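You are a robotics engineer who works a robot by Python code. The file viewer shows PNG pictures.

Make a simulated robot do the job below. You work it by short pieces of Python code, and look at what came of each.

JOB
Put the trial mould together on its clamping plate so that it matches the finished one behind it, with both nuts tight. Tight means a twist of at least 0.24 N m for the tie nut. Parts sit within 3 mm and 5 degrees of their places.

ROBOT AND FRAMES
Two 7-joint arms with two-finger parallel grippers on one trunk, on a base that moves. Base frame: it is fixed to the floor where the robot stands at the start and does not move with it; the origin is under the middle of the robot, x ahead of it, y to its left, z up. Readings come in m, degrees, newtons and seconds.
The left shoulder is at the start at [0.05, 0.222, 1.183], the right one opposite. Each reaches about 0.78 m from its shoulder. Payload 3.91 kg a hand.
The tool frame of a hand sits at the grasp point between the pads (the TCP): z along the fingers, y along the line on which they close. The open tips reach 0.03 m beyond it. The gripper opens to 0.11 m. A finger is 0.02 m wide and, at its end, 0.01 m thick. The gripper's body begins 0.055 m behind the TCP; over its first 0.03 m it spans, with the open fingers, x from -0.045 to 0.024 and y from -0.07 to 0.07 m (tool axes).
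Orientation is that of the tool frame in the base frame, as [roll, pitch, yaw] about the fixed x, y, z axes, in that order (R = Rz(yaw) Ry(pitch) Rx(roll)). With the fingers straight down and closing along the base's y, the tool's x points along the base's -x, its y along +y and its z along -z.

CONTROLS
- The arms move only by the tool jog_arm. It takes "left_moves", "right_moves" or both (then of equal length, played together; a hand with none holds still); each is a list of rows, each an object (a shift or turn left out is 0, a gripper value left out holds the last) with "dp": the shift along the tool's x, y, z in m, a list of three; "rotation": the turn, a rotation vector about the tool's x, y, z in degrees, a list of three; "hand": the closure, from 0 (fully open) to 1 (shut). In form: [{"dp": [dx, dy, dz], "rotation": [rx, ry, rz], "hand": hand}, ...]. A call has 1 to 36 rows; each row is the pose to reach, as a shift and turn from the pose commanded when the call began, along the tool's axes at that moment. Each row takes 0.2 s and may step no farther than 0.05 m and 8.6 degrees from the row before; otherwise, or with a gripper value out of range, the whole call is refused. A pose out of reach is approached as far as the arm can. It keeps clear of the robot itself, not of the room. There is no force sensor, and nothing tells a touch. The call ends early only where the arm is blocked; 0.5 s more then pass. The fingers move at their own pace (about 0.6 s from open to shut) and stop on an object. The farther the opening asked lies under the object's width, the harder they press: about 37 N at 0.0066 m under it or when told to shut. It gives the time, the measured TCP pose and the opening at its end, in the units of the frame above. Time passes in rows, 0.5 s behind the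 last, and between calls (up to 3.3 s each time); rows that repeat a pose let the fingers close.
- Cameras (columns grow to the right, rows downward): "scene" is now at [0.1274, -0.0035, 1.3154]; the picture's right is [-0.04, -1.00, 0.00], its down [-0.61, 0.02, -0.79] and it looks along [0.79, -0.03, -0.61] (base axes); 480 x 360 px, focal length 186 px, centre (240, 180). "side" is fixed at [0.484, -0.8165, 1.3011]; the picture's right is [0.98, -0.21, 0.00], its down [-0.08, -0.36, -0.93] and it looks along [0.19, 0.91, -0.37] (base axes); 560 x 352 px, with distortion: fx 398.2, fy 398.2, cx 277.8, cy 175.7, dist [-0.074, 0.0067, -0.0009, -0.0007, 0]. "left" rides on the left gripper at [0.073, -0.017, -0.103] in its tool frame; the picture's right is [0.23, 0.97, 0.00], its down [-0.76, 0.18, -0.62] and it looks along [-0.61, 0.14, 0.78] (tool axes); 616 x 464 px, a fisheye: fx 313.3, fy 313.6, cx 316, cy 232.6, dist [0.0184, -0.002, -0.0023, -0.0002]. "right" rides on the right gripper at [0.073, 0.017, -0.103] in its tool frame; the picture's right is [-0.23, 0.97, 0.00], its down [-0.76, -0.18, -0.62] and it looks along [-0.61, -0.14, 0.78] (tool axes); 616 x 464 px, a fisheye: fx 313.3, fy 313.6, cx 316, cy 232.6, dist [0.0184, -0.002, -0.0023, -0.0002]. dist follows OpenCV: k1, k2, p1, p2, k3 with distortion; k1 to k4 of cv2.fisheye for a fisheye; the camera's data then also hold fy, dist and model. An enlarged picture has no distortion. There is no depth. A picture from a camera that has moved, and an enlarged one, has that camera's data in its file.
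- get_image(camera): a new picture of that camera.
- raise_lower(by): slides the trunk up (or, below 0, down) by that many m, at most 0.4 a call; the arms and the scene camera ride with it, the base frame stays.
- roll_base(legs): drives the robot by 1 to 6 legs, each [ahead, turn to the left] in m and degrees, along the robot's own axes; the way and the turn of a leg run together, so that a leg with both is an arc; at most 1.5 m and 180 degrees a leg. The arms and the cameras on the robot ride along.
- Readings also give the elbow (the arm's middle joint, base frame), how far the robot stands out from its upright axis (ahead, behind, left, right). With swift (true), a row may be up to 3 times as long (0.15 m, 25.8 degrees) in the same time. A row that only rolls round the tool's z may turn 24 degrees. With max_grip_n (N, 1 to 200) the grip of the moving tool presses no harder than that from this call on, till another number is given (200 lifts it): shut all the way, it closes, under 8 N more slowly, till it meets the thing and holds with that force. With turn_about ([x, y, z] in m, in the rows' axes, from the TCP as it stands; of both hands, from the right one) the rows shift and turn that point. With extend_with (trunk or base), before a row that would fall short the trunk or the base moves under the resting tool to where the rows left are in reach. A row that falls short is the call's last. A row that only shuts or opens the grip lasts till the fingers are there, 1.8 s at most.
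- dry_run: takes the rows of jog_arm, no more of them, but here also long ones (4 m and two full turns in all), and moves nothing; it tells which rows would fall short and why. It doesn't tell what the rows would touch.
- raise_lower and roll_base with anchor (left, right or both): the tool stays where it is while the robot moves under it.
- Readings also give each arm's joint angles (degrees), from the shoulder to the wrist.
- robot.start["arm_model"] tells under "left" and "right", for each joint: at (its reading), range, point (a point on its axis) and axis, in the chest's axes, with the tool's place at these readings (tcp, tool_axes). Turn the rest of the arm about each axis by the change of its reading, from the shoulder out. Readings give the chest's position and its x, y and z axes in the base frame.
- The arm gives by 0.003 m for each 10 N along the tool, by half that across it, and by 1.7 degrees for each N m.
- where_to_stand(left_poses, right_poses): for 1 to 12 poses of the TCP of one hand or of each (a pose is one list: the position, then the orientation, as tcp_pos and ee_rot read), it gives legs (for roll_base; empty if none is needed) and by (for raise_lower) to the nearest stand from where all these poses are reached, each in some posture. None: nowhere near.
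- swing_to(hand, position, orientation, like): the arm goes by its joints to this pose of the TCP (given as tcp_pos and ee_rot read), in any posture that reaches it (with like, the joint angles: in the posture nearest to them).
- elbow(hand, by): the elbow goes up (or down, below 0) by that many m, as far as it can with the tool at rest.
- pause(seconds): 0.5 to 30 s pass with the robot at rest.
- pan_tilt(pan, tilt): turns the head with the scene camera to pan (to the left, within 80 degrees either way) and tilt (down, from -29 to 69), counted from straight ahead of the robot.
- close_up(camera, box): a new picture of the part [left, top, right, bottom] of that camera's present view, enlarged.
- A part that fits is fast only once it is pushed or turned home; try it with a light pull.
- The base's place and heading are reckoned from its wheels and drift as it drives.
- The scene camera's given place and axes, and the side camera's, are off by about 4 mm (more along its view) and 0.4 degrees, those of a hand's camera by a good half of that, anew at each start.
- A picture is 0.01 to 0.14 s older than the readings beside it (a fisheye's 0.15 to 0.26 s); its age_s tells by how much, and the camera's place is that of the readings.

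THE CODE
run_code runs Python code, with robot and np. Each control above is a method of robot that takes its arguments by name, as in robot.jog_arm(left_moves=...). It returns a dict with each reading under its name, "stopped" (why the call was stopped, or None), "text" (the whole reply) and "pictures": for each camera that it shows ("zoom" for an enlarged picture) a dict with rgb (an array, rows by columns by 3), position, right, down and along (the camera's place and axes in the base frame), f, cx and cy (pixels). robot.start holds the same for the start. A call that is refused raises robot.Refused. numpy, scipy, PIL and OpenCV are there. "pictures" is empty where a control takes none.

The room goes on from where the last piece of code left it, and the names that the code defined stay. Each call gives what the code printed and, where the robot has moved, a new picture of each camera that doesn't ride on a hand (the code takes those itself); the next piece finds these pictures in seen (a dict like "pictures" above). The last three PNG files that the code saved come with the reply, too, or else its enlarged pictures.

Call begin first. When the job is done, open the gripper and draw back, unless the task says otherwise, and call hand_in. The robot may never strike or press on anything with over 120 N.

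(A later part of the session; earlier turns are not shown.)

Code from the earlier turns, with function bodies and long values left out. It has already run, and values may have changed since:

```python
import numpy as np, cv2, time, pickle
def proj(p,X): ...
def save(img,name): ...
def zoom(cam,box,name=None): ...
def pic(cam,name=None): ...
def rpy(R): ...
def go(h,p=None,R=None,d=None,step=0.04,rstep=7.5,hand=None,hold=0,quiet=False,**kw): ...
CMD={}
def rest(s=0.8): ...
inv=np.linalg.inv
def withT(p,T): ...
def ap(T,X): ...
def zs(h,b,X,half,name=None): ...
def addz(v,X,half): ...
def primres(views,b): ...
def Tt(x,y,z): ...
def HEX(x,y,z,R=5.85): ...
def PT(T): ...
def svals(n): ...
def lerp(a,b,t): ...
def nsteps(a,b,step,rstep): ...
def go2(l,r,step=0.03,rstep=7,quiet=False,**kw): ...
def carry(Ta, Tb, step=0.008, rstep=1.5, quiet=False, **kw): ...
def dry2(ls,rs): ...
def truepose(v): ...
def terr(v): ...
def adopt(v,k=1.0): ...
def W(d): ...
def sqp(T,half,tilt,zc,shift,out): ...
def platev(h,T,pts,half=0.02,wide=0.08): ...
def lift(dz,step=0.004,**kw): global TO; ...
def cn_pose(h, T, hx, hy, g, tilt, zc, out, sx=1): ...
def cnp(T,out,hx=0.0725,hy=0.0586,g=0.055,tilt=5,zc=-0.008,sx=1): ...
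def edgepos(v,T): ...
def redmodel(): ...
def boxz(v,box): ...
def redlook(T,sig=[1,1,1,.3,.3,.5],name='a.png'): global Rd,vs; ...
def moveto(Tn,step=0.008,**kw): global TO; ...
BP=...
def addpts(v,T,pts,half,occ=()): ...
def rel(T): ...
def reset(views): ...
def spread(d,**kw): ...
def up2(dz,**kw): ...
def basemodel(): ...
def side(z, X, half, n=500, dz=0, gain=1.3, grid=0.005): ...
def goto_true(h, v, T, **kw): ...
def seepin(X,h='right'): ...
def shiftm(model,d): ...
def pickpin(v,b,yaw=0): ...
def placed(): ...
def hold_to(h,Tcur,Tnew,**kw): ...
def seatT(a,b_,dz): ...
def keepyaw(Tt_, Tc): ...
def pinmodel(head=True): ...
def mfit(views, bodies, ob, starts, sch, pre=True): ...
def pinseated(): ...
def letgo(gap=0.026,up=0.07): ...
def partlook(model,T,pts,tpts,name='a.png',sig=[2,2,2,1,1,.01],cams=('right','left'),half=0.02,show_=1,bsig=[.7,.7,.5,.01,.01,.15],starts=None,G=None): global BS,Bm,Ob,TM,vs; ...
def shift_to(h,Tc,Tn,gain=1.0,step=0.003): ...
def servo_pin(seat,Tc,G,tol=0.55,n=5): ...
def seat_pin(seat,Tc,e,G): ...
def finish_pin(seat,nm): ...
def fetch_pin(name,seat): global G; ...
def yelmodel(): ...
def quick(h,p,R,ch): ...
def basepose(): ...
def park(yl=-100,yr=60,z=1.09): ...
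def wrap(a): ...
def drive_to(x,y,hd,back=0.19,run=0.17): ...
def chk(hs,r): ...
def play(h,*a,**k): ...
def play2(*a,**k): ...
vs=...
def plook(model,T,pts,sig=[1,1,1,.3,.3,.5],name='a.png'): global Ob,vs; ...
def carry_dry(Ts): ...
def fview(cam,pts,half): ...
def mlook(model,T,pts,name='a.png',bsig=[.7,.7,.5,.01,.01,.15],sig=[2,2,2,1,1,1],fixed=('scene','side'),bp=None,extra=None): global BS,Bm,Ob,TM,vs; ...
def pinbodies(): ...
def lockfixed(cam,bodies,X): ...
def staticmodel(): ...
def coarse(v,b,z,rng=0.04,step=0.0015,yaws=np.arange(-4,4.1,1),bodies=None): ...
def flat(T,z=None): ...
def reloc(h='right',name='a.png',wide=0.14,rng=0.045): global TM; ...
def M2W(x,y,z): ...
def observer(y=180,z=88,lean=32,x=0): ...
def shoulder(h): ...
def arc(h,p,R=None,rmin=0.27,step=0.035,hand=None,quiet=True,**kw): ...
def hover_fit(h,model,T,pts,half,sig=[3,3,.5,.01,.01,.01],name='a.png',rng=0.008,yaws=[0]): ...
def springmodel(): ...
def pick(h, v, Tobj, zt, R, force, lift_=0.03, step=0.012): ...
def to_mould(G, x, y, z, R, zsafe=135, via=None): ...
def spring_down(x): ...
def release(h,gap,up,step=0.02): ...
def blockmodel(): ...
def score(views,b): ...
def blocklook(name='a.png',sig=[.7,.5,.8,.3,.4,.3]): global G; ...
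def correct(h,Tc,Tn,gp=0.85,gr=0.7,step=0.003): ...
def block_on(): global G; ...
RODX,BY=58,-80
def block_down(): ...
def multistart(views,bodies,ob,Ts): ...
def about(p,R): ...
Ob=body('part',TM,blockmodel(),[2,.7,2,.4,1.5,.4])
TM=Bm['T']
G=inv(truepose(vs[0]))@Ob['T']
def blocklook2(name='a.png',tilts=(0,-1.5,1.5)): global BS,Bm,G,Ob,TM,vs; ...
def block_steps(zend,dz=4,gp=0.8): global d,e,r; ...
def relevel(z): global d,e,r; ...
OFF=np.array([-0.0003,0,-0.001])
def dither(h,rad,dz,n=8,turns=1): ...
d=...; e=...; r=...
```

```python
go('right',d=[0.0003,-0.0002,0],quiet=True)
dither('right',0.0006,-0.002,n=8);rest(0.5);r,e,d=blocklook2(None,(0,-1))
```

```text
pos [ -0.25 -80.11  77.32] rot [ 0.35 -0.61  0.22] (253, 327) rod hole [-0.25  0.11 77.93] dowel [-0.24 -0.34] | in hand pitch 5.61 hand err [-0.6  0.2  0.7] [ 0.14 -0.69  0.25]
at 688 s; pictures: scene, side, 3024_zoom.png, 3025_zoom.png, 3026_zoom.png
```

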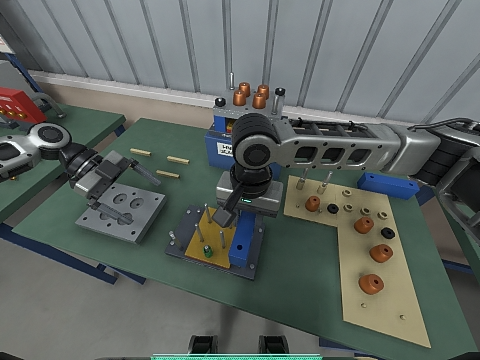

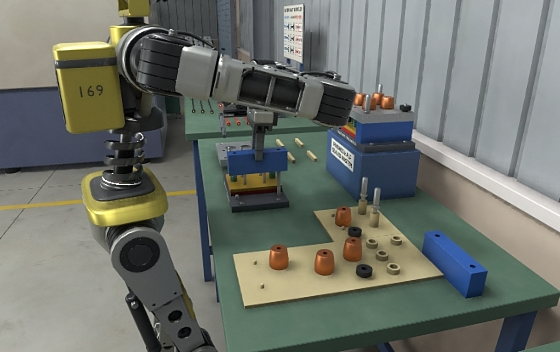

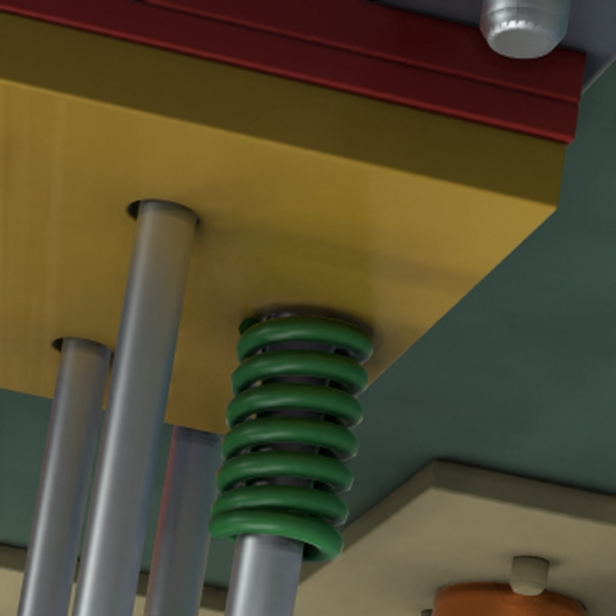

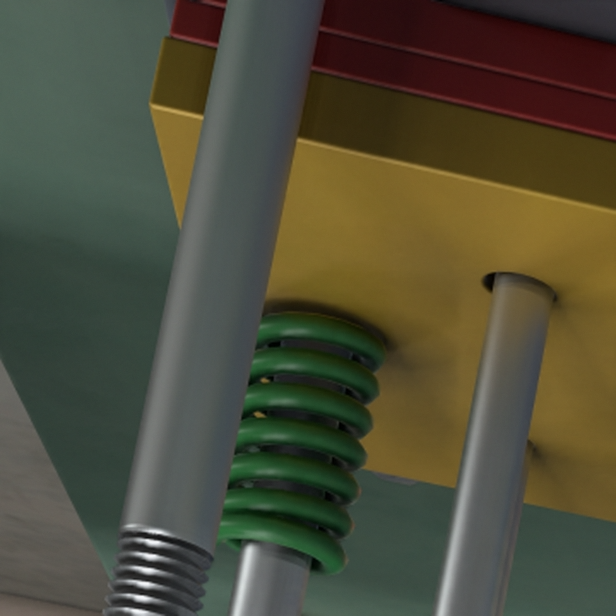

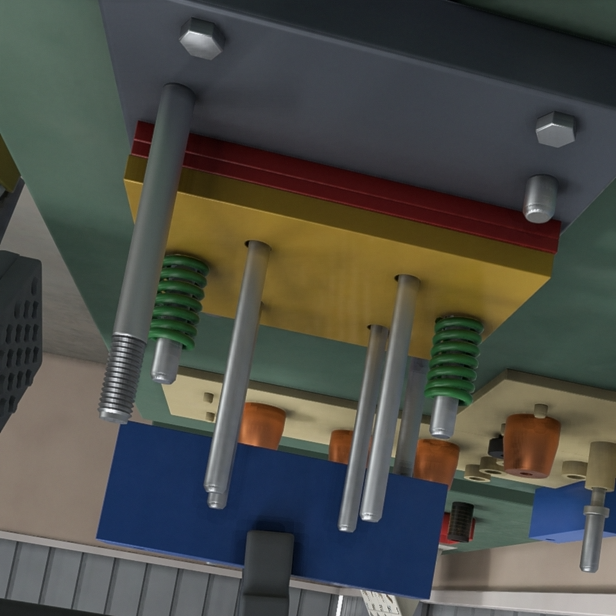

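```python
v=vs[1];z=addz(v,M2W(-58,80,85),0.02) if False else None
zz=withT(vs[1]['zs'][-1],vs[1]['T']);X=M2W(-58,80,88)
best=min([z for z in vs[1]['zs']],key=lambda z:np.linalg.norm(proj(withT(z,vs[1]['T']),X)[0]-308))
save(side(withT(best,vs[1]['T']),X,0.02,n=700,dz=TM[2,3],grid=0.002),'a.png')
go('right',d=[0,0,0.0045],step=0.0015,quiet=True);rest(0.5);r,e,d=blocklook2(None,(0,))
p0=CMD['right'][0].copy();EX={}
for nm,dd in(('+y',(0,2.3)),('-y',(0,-2.3)),('0',(0,0)),('+x',(2.0,0)),('-x',(-2.0,0)),('0',(0,0))):
    go('right',p0+TM[:3,:3]@np.r_[dd,0]*1e-3,step=0.001,quiet=True);rest(0.5);print(nm,end=' ');r,e,d=blocklook2(None,(0,));EX[nm]=e
```

```text
pos [ -0.2  -80.06  79.31] rot [0.24 0.01 0.15] (267, 333) rod hole [-0.2   0.09 79.3 ] dowel [-0.2  -0.21] | in hand pitch 5.64 hand err [ 0.5  0.9 -1.8] [-0.01 -0.05  0.14]
+y pos [ -0.42 -78.83  79.76] rot [0.19 0.1  0.01] (271, 332) rod hole [-0.42  1.17 79.66] dowel [-0.42  1.16] | in hand pitch 5.48 hand err [-0.1 -0.1 -1.1] [-0.07 -0.12  0.1 ]
-y pos [  0.03 -80.38  80.21] rot [0.5  0.21 0.44] (283, 333) rod hole [ 0.03  0.06 80.  ] dowel [ 0.04 -0.82] | in hand pitch 5.46 hand err [ 0.8  2.7 -1.1] [ 0.37 -0.02  0.61]
0 pos [  0.54 -80.19  80.03] rot [ 0.15 -0.24  0.21] (232, 327) rod hole [ 0.54  0.02 80.27] dowel [ 0.54 -0.4 ] | in hand pitch 5.77 hand err [ 0.7  0.5 -1.3] [ 0.07 -0.17  0.3 ]
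+x pos [  0.22 -80.19  80.22] rot [0.24 0.42 0.23] (273, 328) rod hole [ 0.22  0.04 79.8 ] dowel [ 0.22 -0.43] | in hand pitch 5.50 hand err [-1.2  0.4 -0.9] [0.05 0.22 0.34]
-x pos [ -0.95 -80.09  79.81] rot [ 0.23 -0.17  0.06] (273, 334) rod hole [-0.95 -0.03 79.98] dowel [-0.95 -0.15] | in hand pitch 5.53 hand err [ 1.1  1.  -1.3] [ 0.02 -0.33  0.15]
0 pos [ -0.4  -80.09  79.57] rot [0.2  0.04 0.08] (264, 326) rod hole [-0.4  -0.01 79.53] dowel [-0.4  -0.17] | in hand pitch 5.56 hand err [ 0.1  1.  -1.7] [-0.03 -0.1   0.18]
at 701 s; pictures: scene, side, a.png
```

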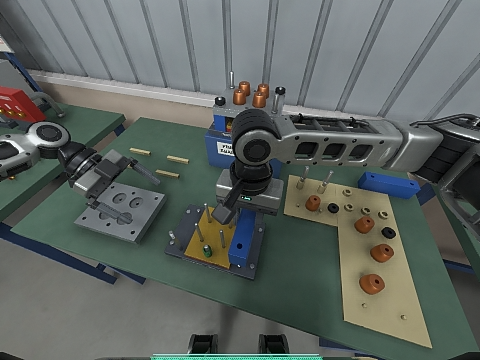

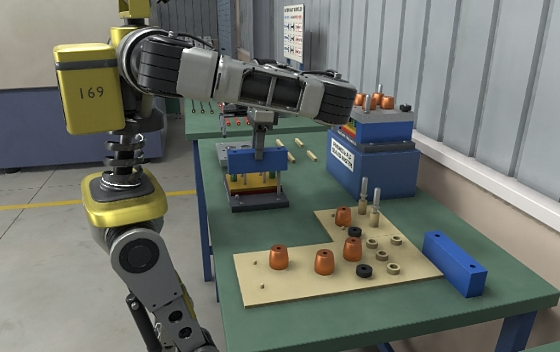

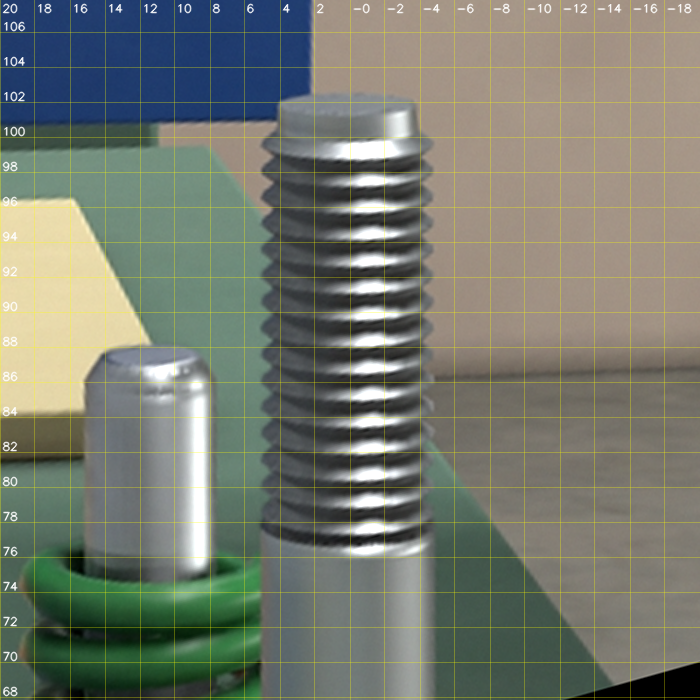

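```python
BIAS=np.array([-0.25,0.6])
def btarget(z): return TM@Tt(BIAS[0],BY+BIAS[1],z)
def block_steps(zend,dz=4,gp=0.8):
    global r,e,d
    while r[2,3]*1e3>zend+0.9:
        z0=r[2,3]*1e3;z=max(zend,z0-dz);p0=rpy(G[:3,:3])[1]
        correct('right',Ob['T'],btarget(z),gp=gp,gr=0.6,step=0.0015);rest(0.5);r,e,d=blocklook2(None,(0,-1))
        if e[2]>z+2.0 or abs(rpy(G[:3,:3])[1]-p0)>0.6: print('catching');return False
    return True
go('right',p0+TM[:3,:3]@[0,0.0013,0],step=0.001,quiet=True);rest(0.5);r,e,d=blocklook2(None,(0,))
for i in range(3):
    if np.hypot(*(e[:2]-BIAS))<0.4: break
    correct('right',Ob['T'],btarget(80),gp=1.0,gr=0.5);rest(0.5);r,e,d=blocklook2(None,(0,))
ok=block_steps(66,3.5)
```

```text
pos [ -0.17 -79.08  80.12] rot [0.16 0.07 0.06] (269, 326) rod hole [-0.17  0.99 80.05] dowel [-0.17  0.86] | in hand pitch 5.49 hand err [ 0.6  0.3 -0.8] [-0.06 -0.14  0.25]
pos [ -0.58 -79.33  76.64] rot [0.1  0.07 0.03] (236, 327) rod hole [-0.58  0.69 76.57] dowel [-0.58  0.64] | in hand pitch 5.50 hand err [ 0.1  0.5 -1. ] [ 0.07 -0.09  0.18]
pos [ -0.21 -78.88  73.52] rot [-0.25 -0.18 -0.04] (231, 326) rod hole [-0.21  1.08 73.71] dowel [-0.21  1.15] | in hand pitch 5.78 hand err [ 0.1  0.9 -0.8] [-0.07 -0.03  0.05]
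pos [ -0.77 -79.89  69.47] rot [-0.48  0.04  0.4 ] (249, 331) rod hole [-0.77  0.51 69.43] dowel [-0.77 -0.3 ] | in hand pitch 5.55 hand err [-0.7  0.6 -1.2] [-0.14 -0.15  0.17]
pos [  0.21 -79.38  66.9 ] rot [ 0.07  0.16 -0.07] (238, 329) rod hole [ 0.21  0.55 66.73] dowel [0.21 0.69] | in hand pitch 5.53 hand err [ 0.2  0.2 -0.5] [ 0.11 -0.01 -0.03]
at 709 s; pictures: scene, side, 3416_zoom.png, 3417_zoom.png, 3418_zoom.png
```

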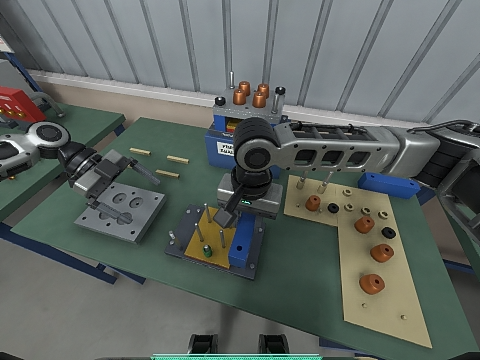

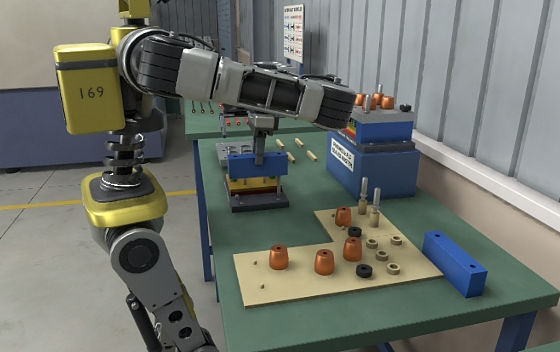

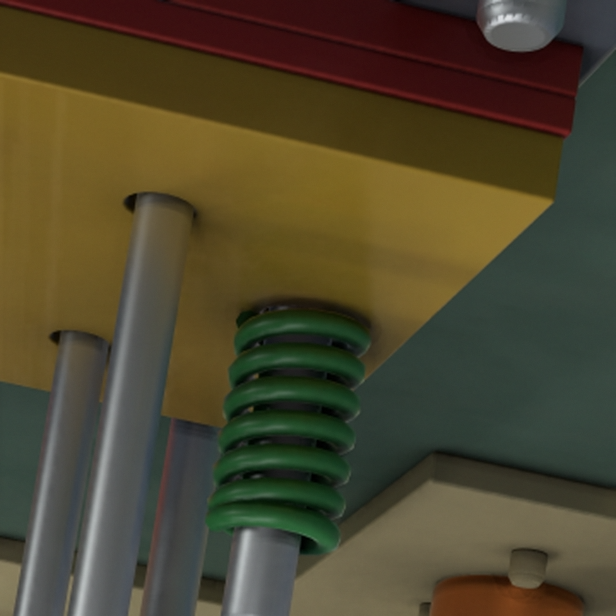

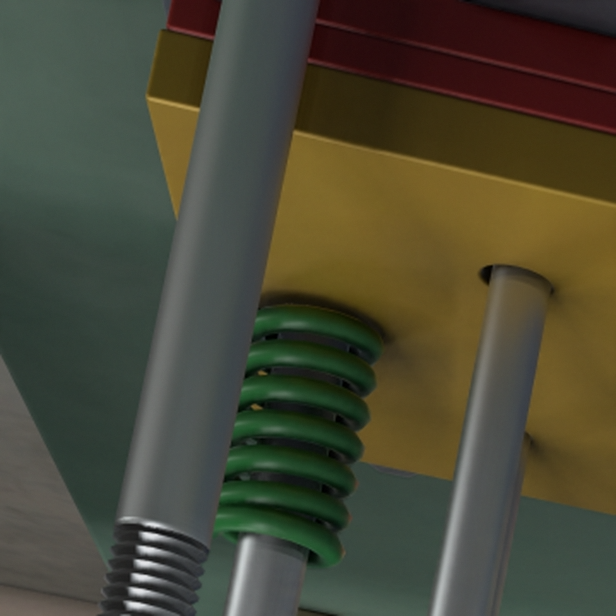

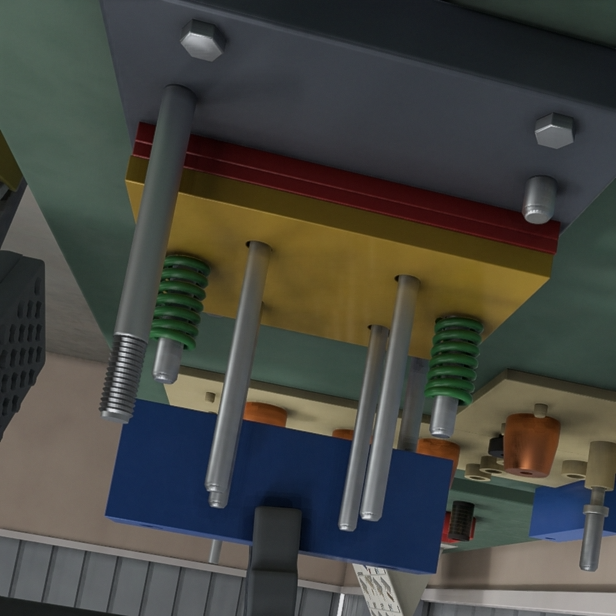

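```python
import inspect
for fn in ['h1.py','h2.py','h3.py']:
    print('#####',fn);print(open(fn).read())
r,e,d=blocklook2('a.png')
```

```text
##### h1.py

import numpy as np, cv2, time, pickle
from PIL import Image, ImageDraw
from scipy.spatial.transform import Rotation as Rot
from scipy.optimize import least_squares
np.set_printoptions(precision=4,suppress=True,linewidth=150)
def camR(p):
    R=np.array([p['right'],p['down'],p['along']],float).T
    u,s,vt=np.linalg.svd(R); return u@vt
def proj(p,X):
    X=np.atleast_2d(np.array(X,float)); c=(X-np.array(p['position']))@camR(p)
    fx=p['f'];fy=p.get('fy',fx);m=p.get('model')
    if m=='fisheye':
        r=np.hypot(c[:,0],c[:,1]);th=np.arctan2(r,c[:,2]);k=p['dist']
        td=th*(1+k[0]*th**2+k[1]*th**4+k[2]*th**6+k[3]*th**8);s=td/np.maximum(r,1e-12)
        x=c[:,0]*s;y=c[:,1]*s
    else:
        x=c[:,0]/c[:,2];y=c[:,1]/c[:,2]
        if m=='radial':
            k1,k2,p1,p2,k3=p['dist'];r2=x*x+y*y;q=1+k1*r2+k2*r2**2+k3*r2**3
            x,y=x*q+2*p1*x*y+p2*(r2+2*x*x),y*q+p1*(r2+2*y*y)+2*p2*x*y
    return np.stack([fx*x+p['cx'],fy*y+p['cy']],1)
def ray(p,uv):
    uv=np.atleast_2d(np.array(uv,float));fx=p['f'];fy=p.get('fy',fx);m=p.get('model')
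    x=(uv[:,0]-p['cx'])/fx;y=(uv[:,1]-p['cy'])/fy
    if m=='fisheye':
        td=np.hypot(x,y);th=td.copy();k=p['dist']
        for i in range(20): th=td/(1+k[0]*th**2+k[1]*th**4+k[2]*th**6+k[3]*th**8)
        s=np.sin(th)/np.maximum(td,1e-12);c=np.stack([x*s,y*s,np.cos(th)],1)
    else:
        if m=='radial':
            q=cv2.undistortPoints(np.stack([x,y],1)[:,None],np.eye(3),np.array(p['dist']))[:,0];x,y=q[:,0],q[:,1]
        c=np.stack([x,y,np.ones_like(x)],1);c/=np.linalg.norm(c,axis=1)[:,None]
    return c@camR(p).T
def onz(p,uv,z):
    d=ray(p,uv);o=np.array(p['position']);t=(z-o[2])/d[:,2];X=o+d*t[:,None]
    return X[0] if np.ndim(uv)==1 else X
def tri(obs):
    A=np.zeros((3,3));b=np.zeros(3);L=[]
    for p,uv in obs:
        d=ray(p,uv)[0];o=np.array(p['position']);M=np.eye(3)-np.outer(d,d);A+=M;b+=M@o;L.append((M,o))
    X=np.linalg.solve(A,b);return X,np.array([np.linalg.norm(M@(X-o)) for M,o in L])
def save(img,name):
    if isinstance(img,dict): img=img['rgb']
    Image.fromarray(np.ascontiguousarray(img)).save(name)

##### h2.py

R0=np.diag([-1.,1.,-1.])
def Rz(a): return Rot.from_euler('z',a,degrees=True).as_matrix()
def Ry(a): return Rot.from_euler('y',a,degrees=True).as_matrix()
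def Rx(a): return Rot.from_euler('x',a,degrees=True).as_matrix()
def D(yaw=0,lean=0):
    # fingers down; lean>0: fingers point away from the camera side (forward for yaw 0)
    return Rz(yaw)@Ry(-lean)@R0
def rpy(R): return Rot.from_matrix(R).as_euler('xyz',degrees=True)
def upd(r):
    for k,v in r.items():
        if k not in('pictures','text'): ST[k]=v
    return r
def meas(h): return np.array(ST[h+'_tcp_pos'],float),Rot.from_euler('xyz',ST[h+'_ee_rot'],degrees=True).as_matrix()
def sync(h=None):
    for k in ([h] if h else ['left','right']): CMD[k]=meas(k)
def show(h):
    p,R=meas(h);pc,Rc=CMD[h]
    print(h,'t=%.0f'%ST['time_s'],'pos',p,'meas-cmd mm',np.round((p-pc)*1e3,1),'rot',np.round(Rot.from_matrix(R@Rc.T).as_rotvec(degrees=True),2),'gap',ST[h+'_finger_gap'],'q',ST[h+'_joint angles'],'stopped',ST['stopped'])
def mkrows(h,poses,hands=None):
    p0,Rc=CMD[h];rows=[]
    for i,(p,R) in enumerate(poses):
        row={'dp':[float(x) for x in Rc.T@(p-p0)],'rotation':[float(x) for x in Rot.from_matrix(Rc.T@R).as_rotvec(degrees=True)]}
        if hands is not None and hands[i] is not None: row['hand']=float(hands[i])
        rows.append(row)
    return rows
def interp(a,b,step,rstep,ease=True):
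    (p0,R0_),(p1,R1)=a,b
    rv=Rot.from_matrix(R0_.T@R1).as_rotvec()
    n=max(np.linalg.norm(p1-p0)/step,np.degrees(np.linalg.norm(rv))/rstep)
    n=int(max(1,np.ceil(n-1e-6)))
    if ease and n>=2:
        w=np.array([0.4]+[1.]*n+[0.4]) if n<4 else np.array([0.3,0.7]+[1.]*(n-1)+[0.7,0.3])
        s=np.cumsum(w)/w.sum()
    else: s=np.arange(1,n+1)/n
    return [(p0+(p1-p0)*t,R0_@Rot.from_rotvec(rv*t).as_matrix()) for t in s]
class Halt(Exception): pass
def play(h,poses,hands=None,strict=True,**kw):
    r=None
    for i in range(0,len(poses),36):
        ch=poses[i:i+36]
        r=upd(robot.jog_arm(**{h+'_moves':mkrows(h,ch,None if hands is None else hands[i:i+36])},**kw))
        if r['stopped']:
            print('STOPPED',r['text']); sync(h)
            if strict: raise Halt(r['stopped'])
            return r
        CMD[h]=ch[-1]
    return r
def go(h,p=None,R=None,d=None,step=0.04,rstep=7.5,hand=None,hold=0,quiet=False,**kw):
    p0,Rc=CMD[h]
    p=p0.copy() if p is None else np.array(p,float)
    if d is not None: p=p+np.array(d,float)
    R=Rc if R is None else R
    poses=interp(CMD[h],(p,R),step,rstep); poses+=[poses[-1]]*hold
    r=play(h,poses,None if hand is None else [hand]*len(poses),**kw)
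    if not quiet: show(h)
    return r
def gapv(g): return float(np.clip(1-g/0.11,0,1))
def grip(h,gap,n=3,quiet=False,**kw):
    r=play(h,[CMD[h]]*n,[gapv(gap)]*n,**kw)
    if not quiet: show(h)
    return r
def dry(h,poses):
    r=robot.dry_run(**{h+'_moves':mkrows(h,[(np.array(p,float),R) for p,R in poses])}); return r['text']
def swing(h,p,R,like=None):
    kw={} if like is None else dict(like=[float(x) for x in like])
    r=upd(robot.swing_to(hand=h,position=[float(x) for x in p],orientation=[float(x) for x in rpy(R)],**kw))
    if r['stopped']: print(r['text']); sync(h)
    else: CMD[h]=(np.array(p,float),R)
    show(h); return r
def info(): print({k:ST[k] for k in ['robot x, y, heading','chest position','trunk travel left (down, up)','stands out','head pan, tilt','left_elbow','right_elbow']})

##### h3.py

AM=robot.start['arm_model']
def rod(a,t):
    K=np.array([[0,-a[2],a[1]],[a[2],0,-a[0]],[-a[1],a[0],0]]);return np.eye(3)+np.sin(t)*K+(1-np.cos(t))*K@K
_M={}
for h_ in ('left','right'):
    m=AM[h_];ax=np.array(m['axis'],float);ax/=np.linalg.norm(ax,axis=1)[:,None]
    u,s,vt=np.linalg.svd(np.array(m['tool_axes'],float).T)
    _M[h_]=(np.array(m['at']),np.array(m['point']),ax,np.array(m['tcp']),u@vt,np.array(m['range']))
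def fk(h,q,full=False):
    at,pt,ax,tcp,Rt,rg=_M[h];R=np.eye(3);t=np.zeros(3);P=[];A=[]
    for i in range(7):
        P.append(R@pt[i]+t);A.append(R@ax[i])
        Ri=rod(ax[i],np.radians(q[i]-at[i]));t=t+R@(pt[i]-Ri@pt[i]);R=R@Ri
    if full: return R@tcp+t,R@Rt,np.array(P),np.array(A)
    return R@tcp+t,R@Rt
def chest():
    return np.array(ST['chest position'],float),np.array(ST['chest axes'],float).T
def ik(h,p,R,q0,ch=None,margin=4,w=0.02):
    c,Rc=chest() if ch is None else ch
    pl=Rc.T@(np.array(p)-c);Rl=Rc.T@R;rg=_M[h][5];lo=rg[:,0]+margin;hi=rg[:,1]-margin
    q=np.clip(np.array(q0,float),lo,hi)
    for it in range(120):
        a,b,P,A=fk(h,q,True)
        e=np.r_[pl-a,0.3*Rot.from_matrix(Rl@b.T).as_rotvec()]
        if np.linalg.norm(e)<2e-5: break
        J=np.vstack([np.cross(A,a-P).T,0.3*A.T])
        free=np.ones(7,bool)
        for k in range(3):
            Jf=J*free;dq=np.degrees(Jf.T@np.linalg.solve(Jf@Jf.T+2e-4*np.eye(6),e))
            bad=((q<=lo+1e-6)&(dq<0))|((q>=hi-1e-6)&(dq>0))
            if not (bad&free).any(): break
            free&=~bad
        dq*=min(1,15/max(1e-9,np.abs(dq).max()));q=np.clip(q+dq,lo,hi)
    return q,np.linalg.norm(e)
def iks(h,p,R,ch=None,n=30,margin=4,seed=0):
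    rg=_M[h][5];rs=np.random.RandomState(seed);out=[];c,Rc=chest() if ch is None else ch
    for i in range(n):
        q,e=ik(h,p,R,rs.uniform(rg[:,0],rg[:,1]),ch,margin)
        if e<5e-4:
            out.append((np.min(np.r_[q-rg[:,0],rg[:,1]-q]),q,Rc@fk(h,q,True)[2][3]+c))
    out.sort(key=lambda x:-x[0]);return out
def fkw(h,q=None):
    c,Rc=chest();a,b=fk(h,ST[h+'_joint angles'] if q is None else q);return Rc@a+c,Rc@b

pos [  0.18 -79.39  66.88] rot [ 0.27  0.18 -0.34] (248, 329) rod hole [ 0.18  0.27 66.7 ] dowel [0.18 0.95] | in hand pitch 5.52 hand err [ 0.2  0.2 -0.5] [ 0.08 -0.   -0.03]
at 709 s; pictures: a.png
```

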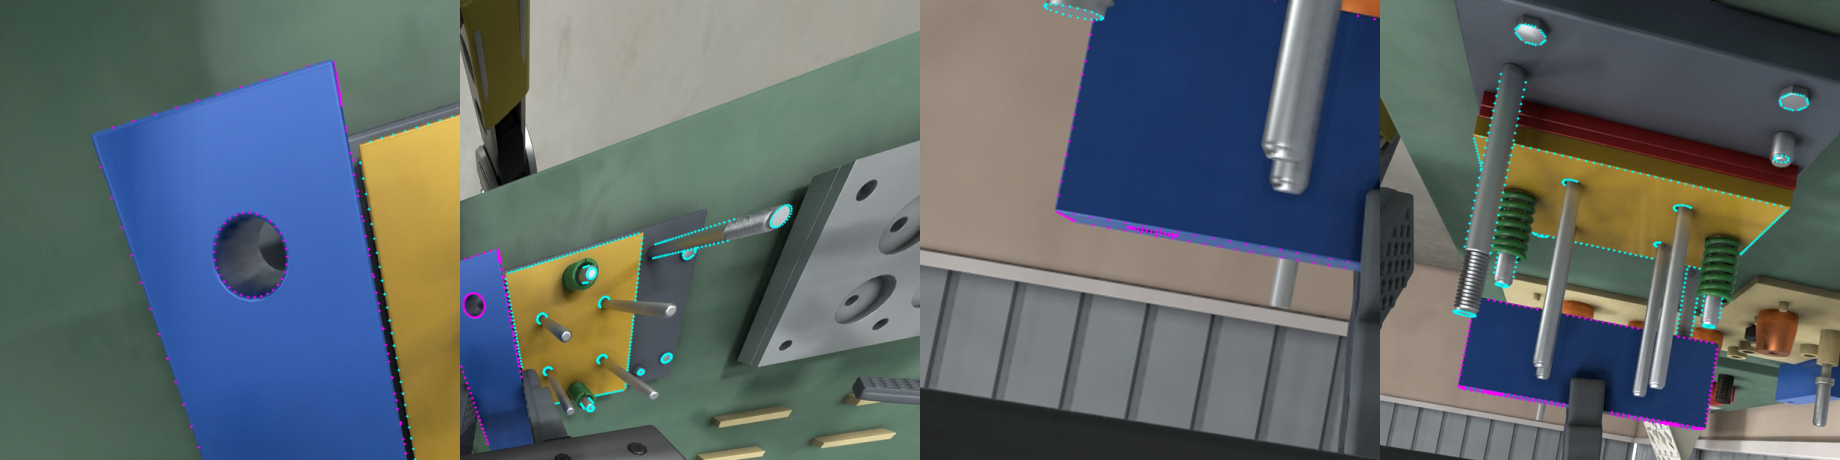

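```python
Th=Tt(0,BY,0)@inv(G)
for nm,X in dict(body1=(24,57,-55),body2=(-24,57,-55),body3=(24,-57,-55),body4=(-24,-57,-55),box=(-45,30,-56),box2=(-45,-30,-56),tip=(10,25,30),tip2=(-10,-25,30)).items(): print(nm,np.round(ap(Th,np.array(X)*1e-3)*1e3,1))
ok=block_steps(30,dz=6);print(ok)
```

```text
body1 [-17.  -23.6 124.1]
body2 [ 30.8 -23.7 119.5]
body3 [ -17.2 -137.6  124.2]
body4 [  30.6 -137.7  119.6]
box [ 51.8 -50.7 118.5]
box2 [  51.6 -110.7  118.6]
tip [-11.3 -55.7  38.2]
tip2 [   8.5 -105.7   36.3]
pos [ -0.74 -79.74  61.32] rot [-0.05  0.09  0.25] (259, 338) rod hole [-0.74  0.51 61.22] dowel [-0.74  0.01] | in hand pitch 5.58 hand err [-0.5  0.1 -0.3] [0.15 0.09 0.14]
pos [  0.24 -78.85  55.42] rot [-0.02  0.08  0.2 ] (262, 324) rod hole [ 0.24  1.35 55.34] dowel [0.24 0.95] | in hand pitch 5.66 hand err [ 0.7  0.4 -0.2] [0.1  0.21 0.34]
pos [  0.23 -79.36  48.13] rot [-0.26 -0.3  -0.04] (250, 309) rod hole [ 0.23  0.6  48.43] dowel [0.23 0.69] | in hand pitch 5.65 hand err [ 0.3  0.7 -1.3] [-0.15 -0.14  0.07]
pos [  0.2  -79.56  43.72] rot [-0.06 -0.54  0.24] (231, 292) rod hole [ 0.2   0.68 44.27] dowel [0.2 0.2] | in hand pitch 5.71 hand err [ 0.3  0.6 -0.3] [-0.   -0.5   0.26]
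catching
False
at 719 s; pictures: scene, side, 3575_zoom.png, 3576_zoom.png, 3577_zoom.png
```

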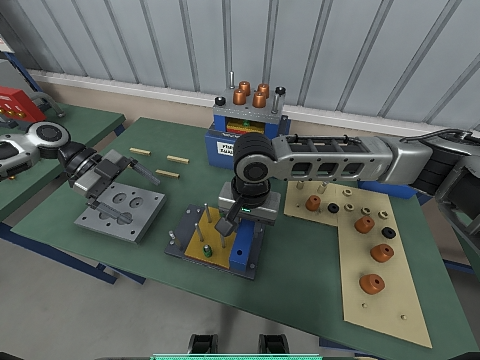

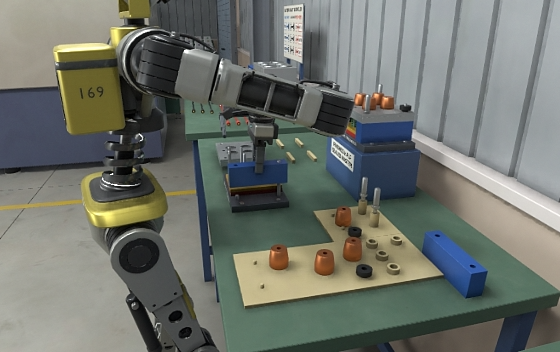

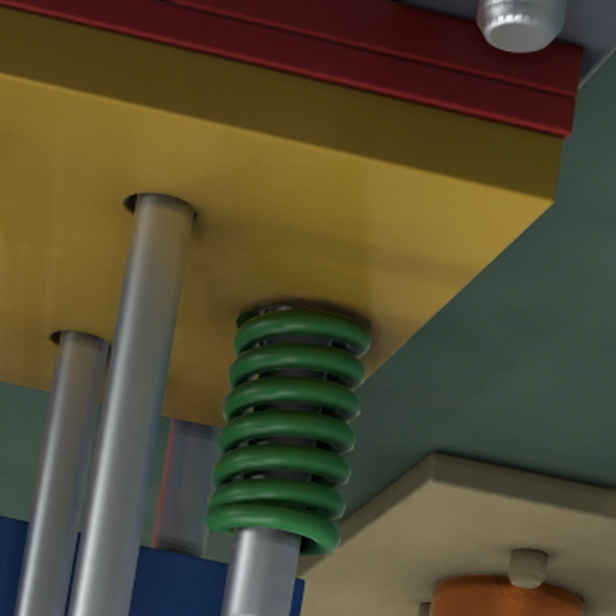

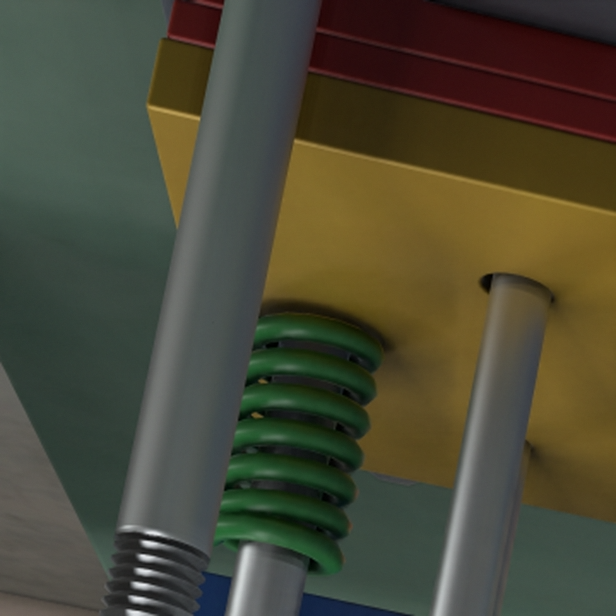

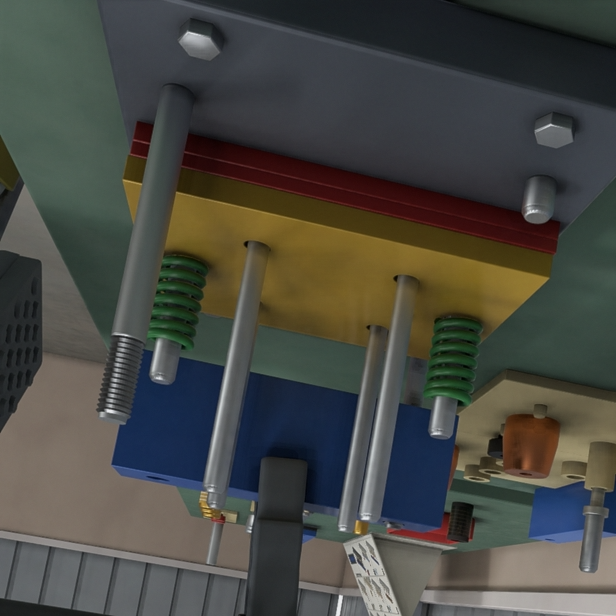

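```python
def block_steps(zend,dz=4,gp=0.8):
    global r,e,d
    while r[2,3]*1e3>zend+1.2:
        z0=r[2,3]*1e3;z=max(zend,z0-dz);p0=rpy(G[:3,:3])[1]
        correct('right',Ob['T'],btarget(z),gp=gp,gr=0.6,step=0.0015);rest(0.5);r,e,d=blocklook2('a.png',(0,-1))
        if terr(vs[0])[0][2]>1.6 or abs(rpy(G[:3,:3])[1]-p0)>0.6: print('catching');return False
    return True
ok=block_steps(14,dz=6,gp=0.6);print(ok)
```

```text
pos [ -0.52 -79.2   36.62] rot [ 0.13 -0.2   0.15] (237, 280) rod hole [-0.52  0.95 36.82] dowel [-0.52  0.65] | in hand pitch 5.71 hand err [-0.1  0.5 -1.5] [ 0.13 -0.48  0.32]
pos [ -0.51 -79.06  31.34] rot [ 0.12  0.31 -0.15] (225, 279) rod hole [-0.52  0.79 31.02] dowel [-0.51  1.09] | in hand pitch 5.66 hand err [ 0.2  0.9 -0.2] [ 0.16 -0.14  0.19]
pos [  0.1  -79.37  24.73] rot [-0.14  0.1   0.03] (240, 273) rod hole [ 0.1   0.65 24.62] dowel [0.1 0.6] | in hand pitch 5.62 hand err [ 0.6  0.6 -1.1] [-0.06 -0.19  0.34]
pos [ -0.81 -79.14  18.79] rot [ 0.2   0.22 -0.38] (216, 241) rod hole [-0.81  0.47 18.56] dowel [-0.81  1.25] | in hand pitch 5.56 hand err [ 0.2  0.5 -1. ] [-0.05 -0.07  0.17]
pos [  0.28 -79.27  15.11] rot [ 0.3   0.04 -0.16] (213, 239) rod hole [ 0.28  0.56 15.07] dowel [0.28 0.9 ] | in hand pitch 5.56 hand err [ 1.   0.8 -0.1] [ 0.16 -0.11  0.19]
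True
at 730 s; pictures: scene, side, a.png
```

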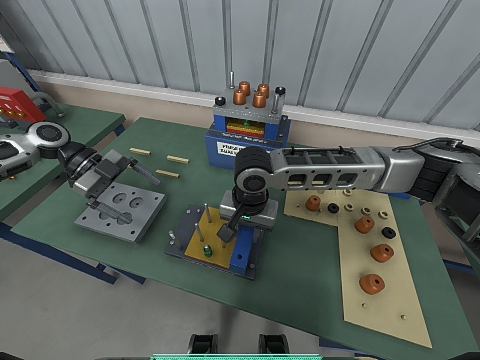

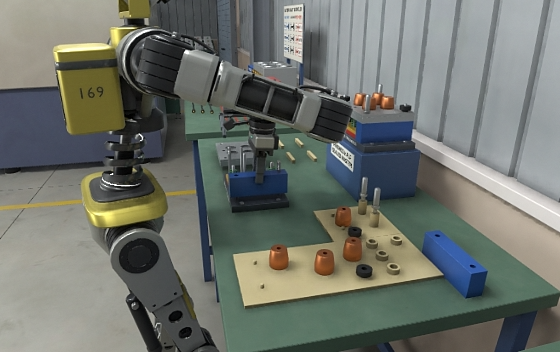

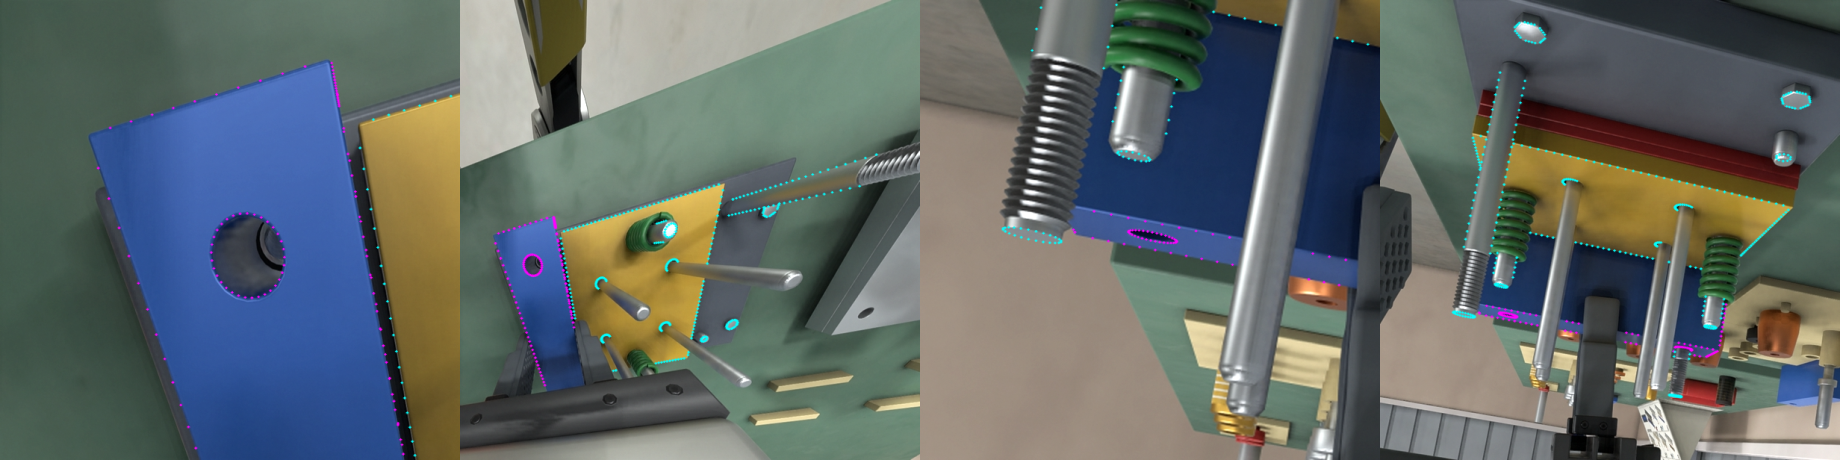

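```python
BIAS=[-0.2,0.3]
ok=block_steps(1,dz=3.5,gp=0.6);print(ok)
```

```text
pos [  0.26 -79.51  10.38] rot [ 0.22 -0.22  0.09] (216, 240) rod hole [ 0.26  0.58 10.6 ] dowel [0.26 0.41] | in hand pitch 5.56 hand err [ 0.2  0.6 -1. ] [ 0.28 -0.34  0.23]
pos [ -0.15 -80.19   7.36] rot [ 0.1  -0.09  0.04] (216, 240) rod hole [-0.15 -0.15  7.45] dowel [-0.15 -0.23] | in hand pitch 5.48 hand err [-0.2  0.5 -0. ] [ 0.21 -0.43  0.31]
pos [  0.5  -79.56   3.79] rot [-0.16  0.03 -0.14] (206, 235) rod hole [0.5  0.3  3.76] dowel [0.5  0.58] | in hand pitch 5.47 hand err [ 1.   0.8 -0.6] [ 0.02 -0.37  0.18]
pos [ -0.3  -80.1    1.17] rot [ 0.08 -0.06 -0.07] (201, 231) rod hole [-0.3  -0.18  1.24] dowel [-0.3  -0.03] | in hand pitch 5.50 hand err [ 0.6  0.6 -0.3] [ 0.13 -0.41  0.21]
True
at 737 s; pictures: scene, side, a.png
```

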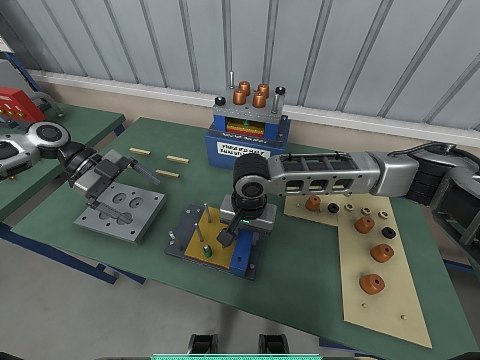

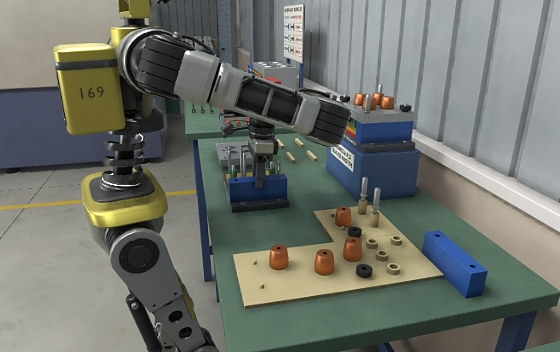

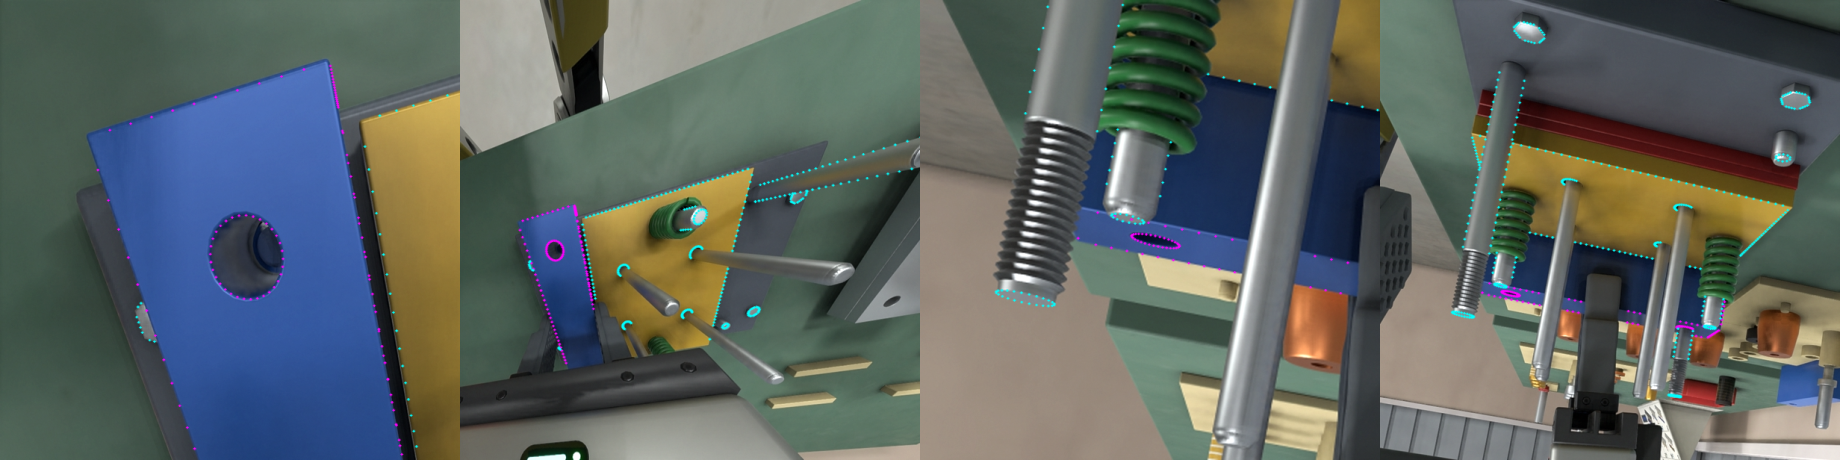

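```python
go('right',d=[0,0,-0.003],step=0.001,quiet=True);rest(0.5);r,e,d=blocklook2(None,(0,-1))
if r[2,3]<0.0007:
    go('right',d=[0,0,0.001],step=0.001,quiet=True)
    release('right',0.046,0.115);rest(0.6)
    r=partlook(blockmodel(),TM@Tt(0,-80,0),[(-58,0,55),(58,0,55)],BP,sig=[1,1,1,.5,.5,.5],half=0.03)
```

```text
pos [ -0.49 -80.05   0.92] rot [ 0.12  0.11 -0.03] (210, 236) rod hole [-0.49 -0.08  0.81] dowel [-0.49 -0.02] | in hand pitch 5.49 hand err [0.6 0.6 2.5] [ 0.18 -0.25  0.2 ]
at 738 s; pictures: scene, side, 3894_zoom.png, 3895_zoom.png, 3896_zoom.png
```

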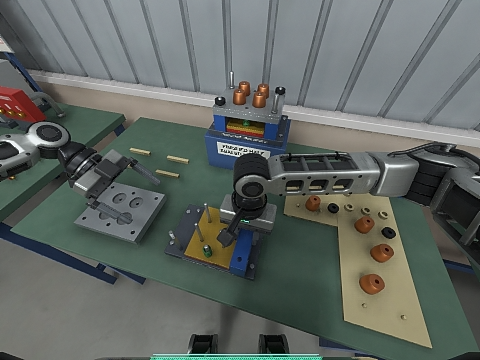

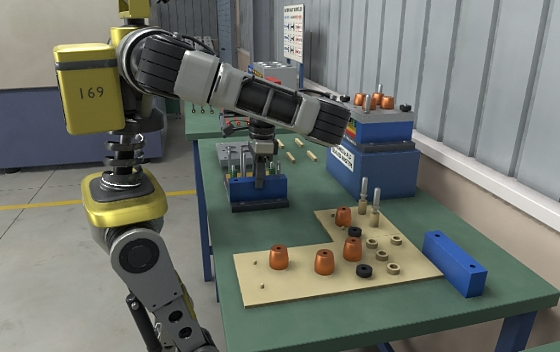

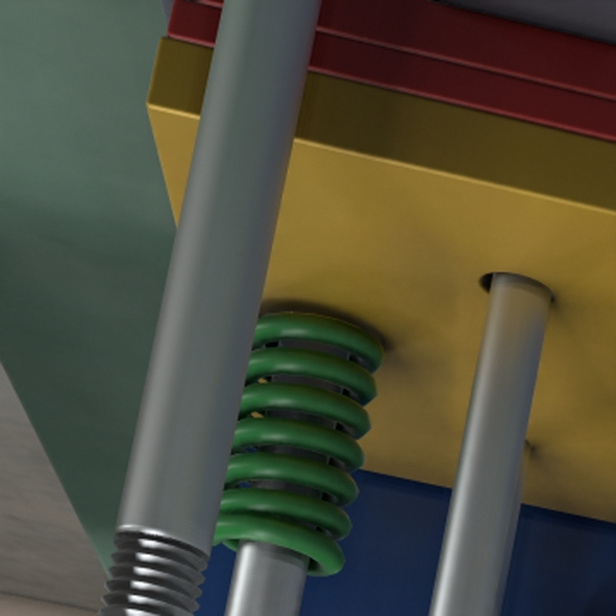

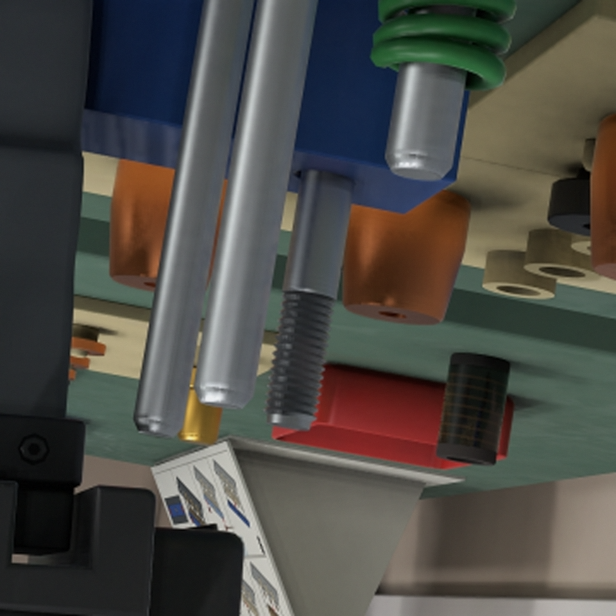

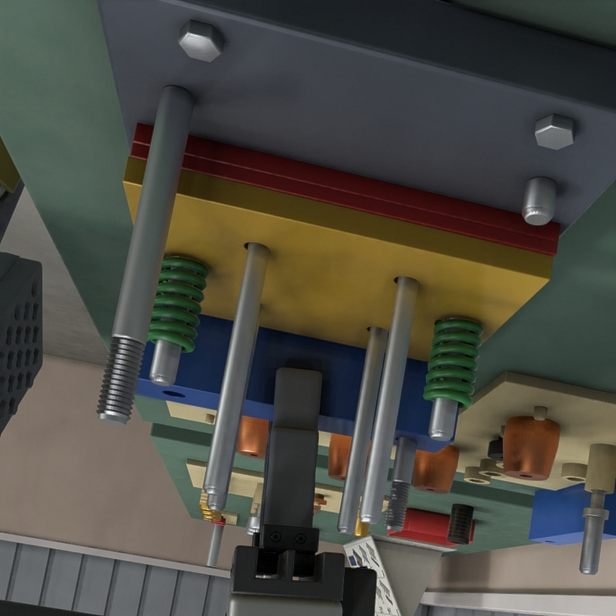

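```python
go('right',d=[0,0,0.002],step=0.001,quiet=True)
release('right',0.046,0.115);rest(0.6)
r=partlook(blockmodel(),TM@Tt(0,-80,0.8),[(-58,0,55),(58,0,55)],BP,sig=[1,1,1,.5,.5,.5],half=0.03)
s=pic('side');zz=zs('side',s,M2W(0,-98,10),0.09);save(zz,'b.png')
s=pic('scene');zz=zs('scene',s,M2W(-77,-80,10),0.06);save(zz,'c.png')
```

```text
IN MOULD pos [ -0.59 -80.24   0.71] rot [ 0.15  0.09 -0.02] q (283, 337) (611, 796) | in hand [-17.7   1.2 183.4] [ 5.42 -0.7 ] hand err [-1.4  1.5  1.8]
at 744 s; pictures: scene, side, a.png, b.png, c.png
```

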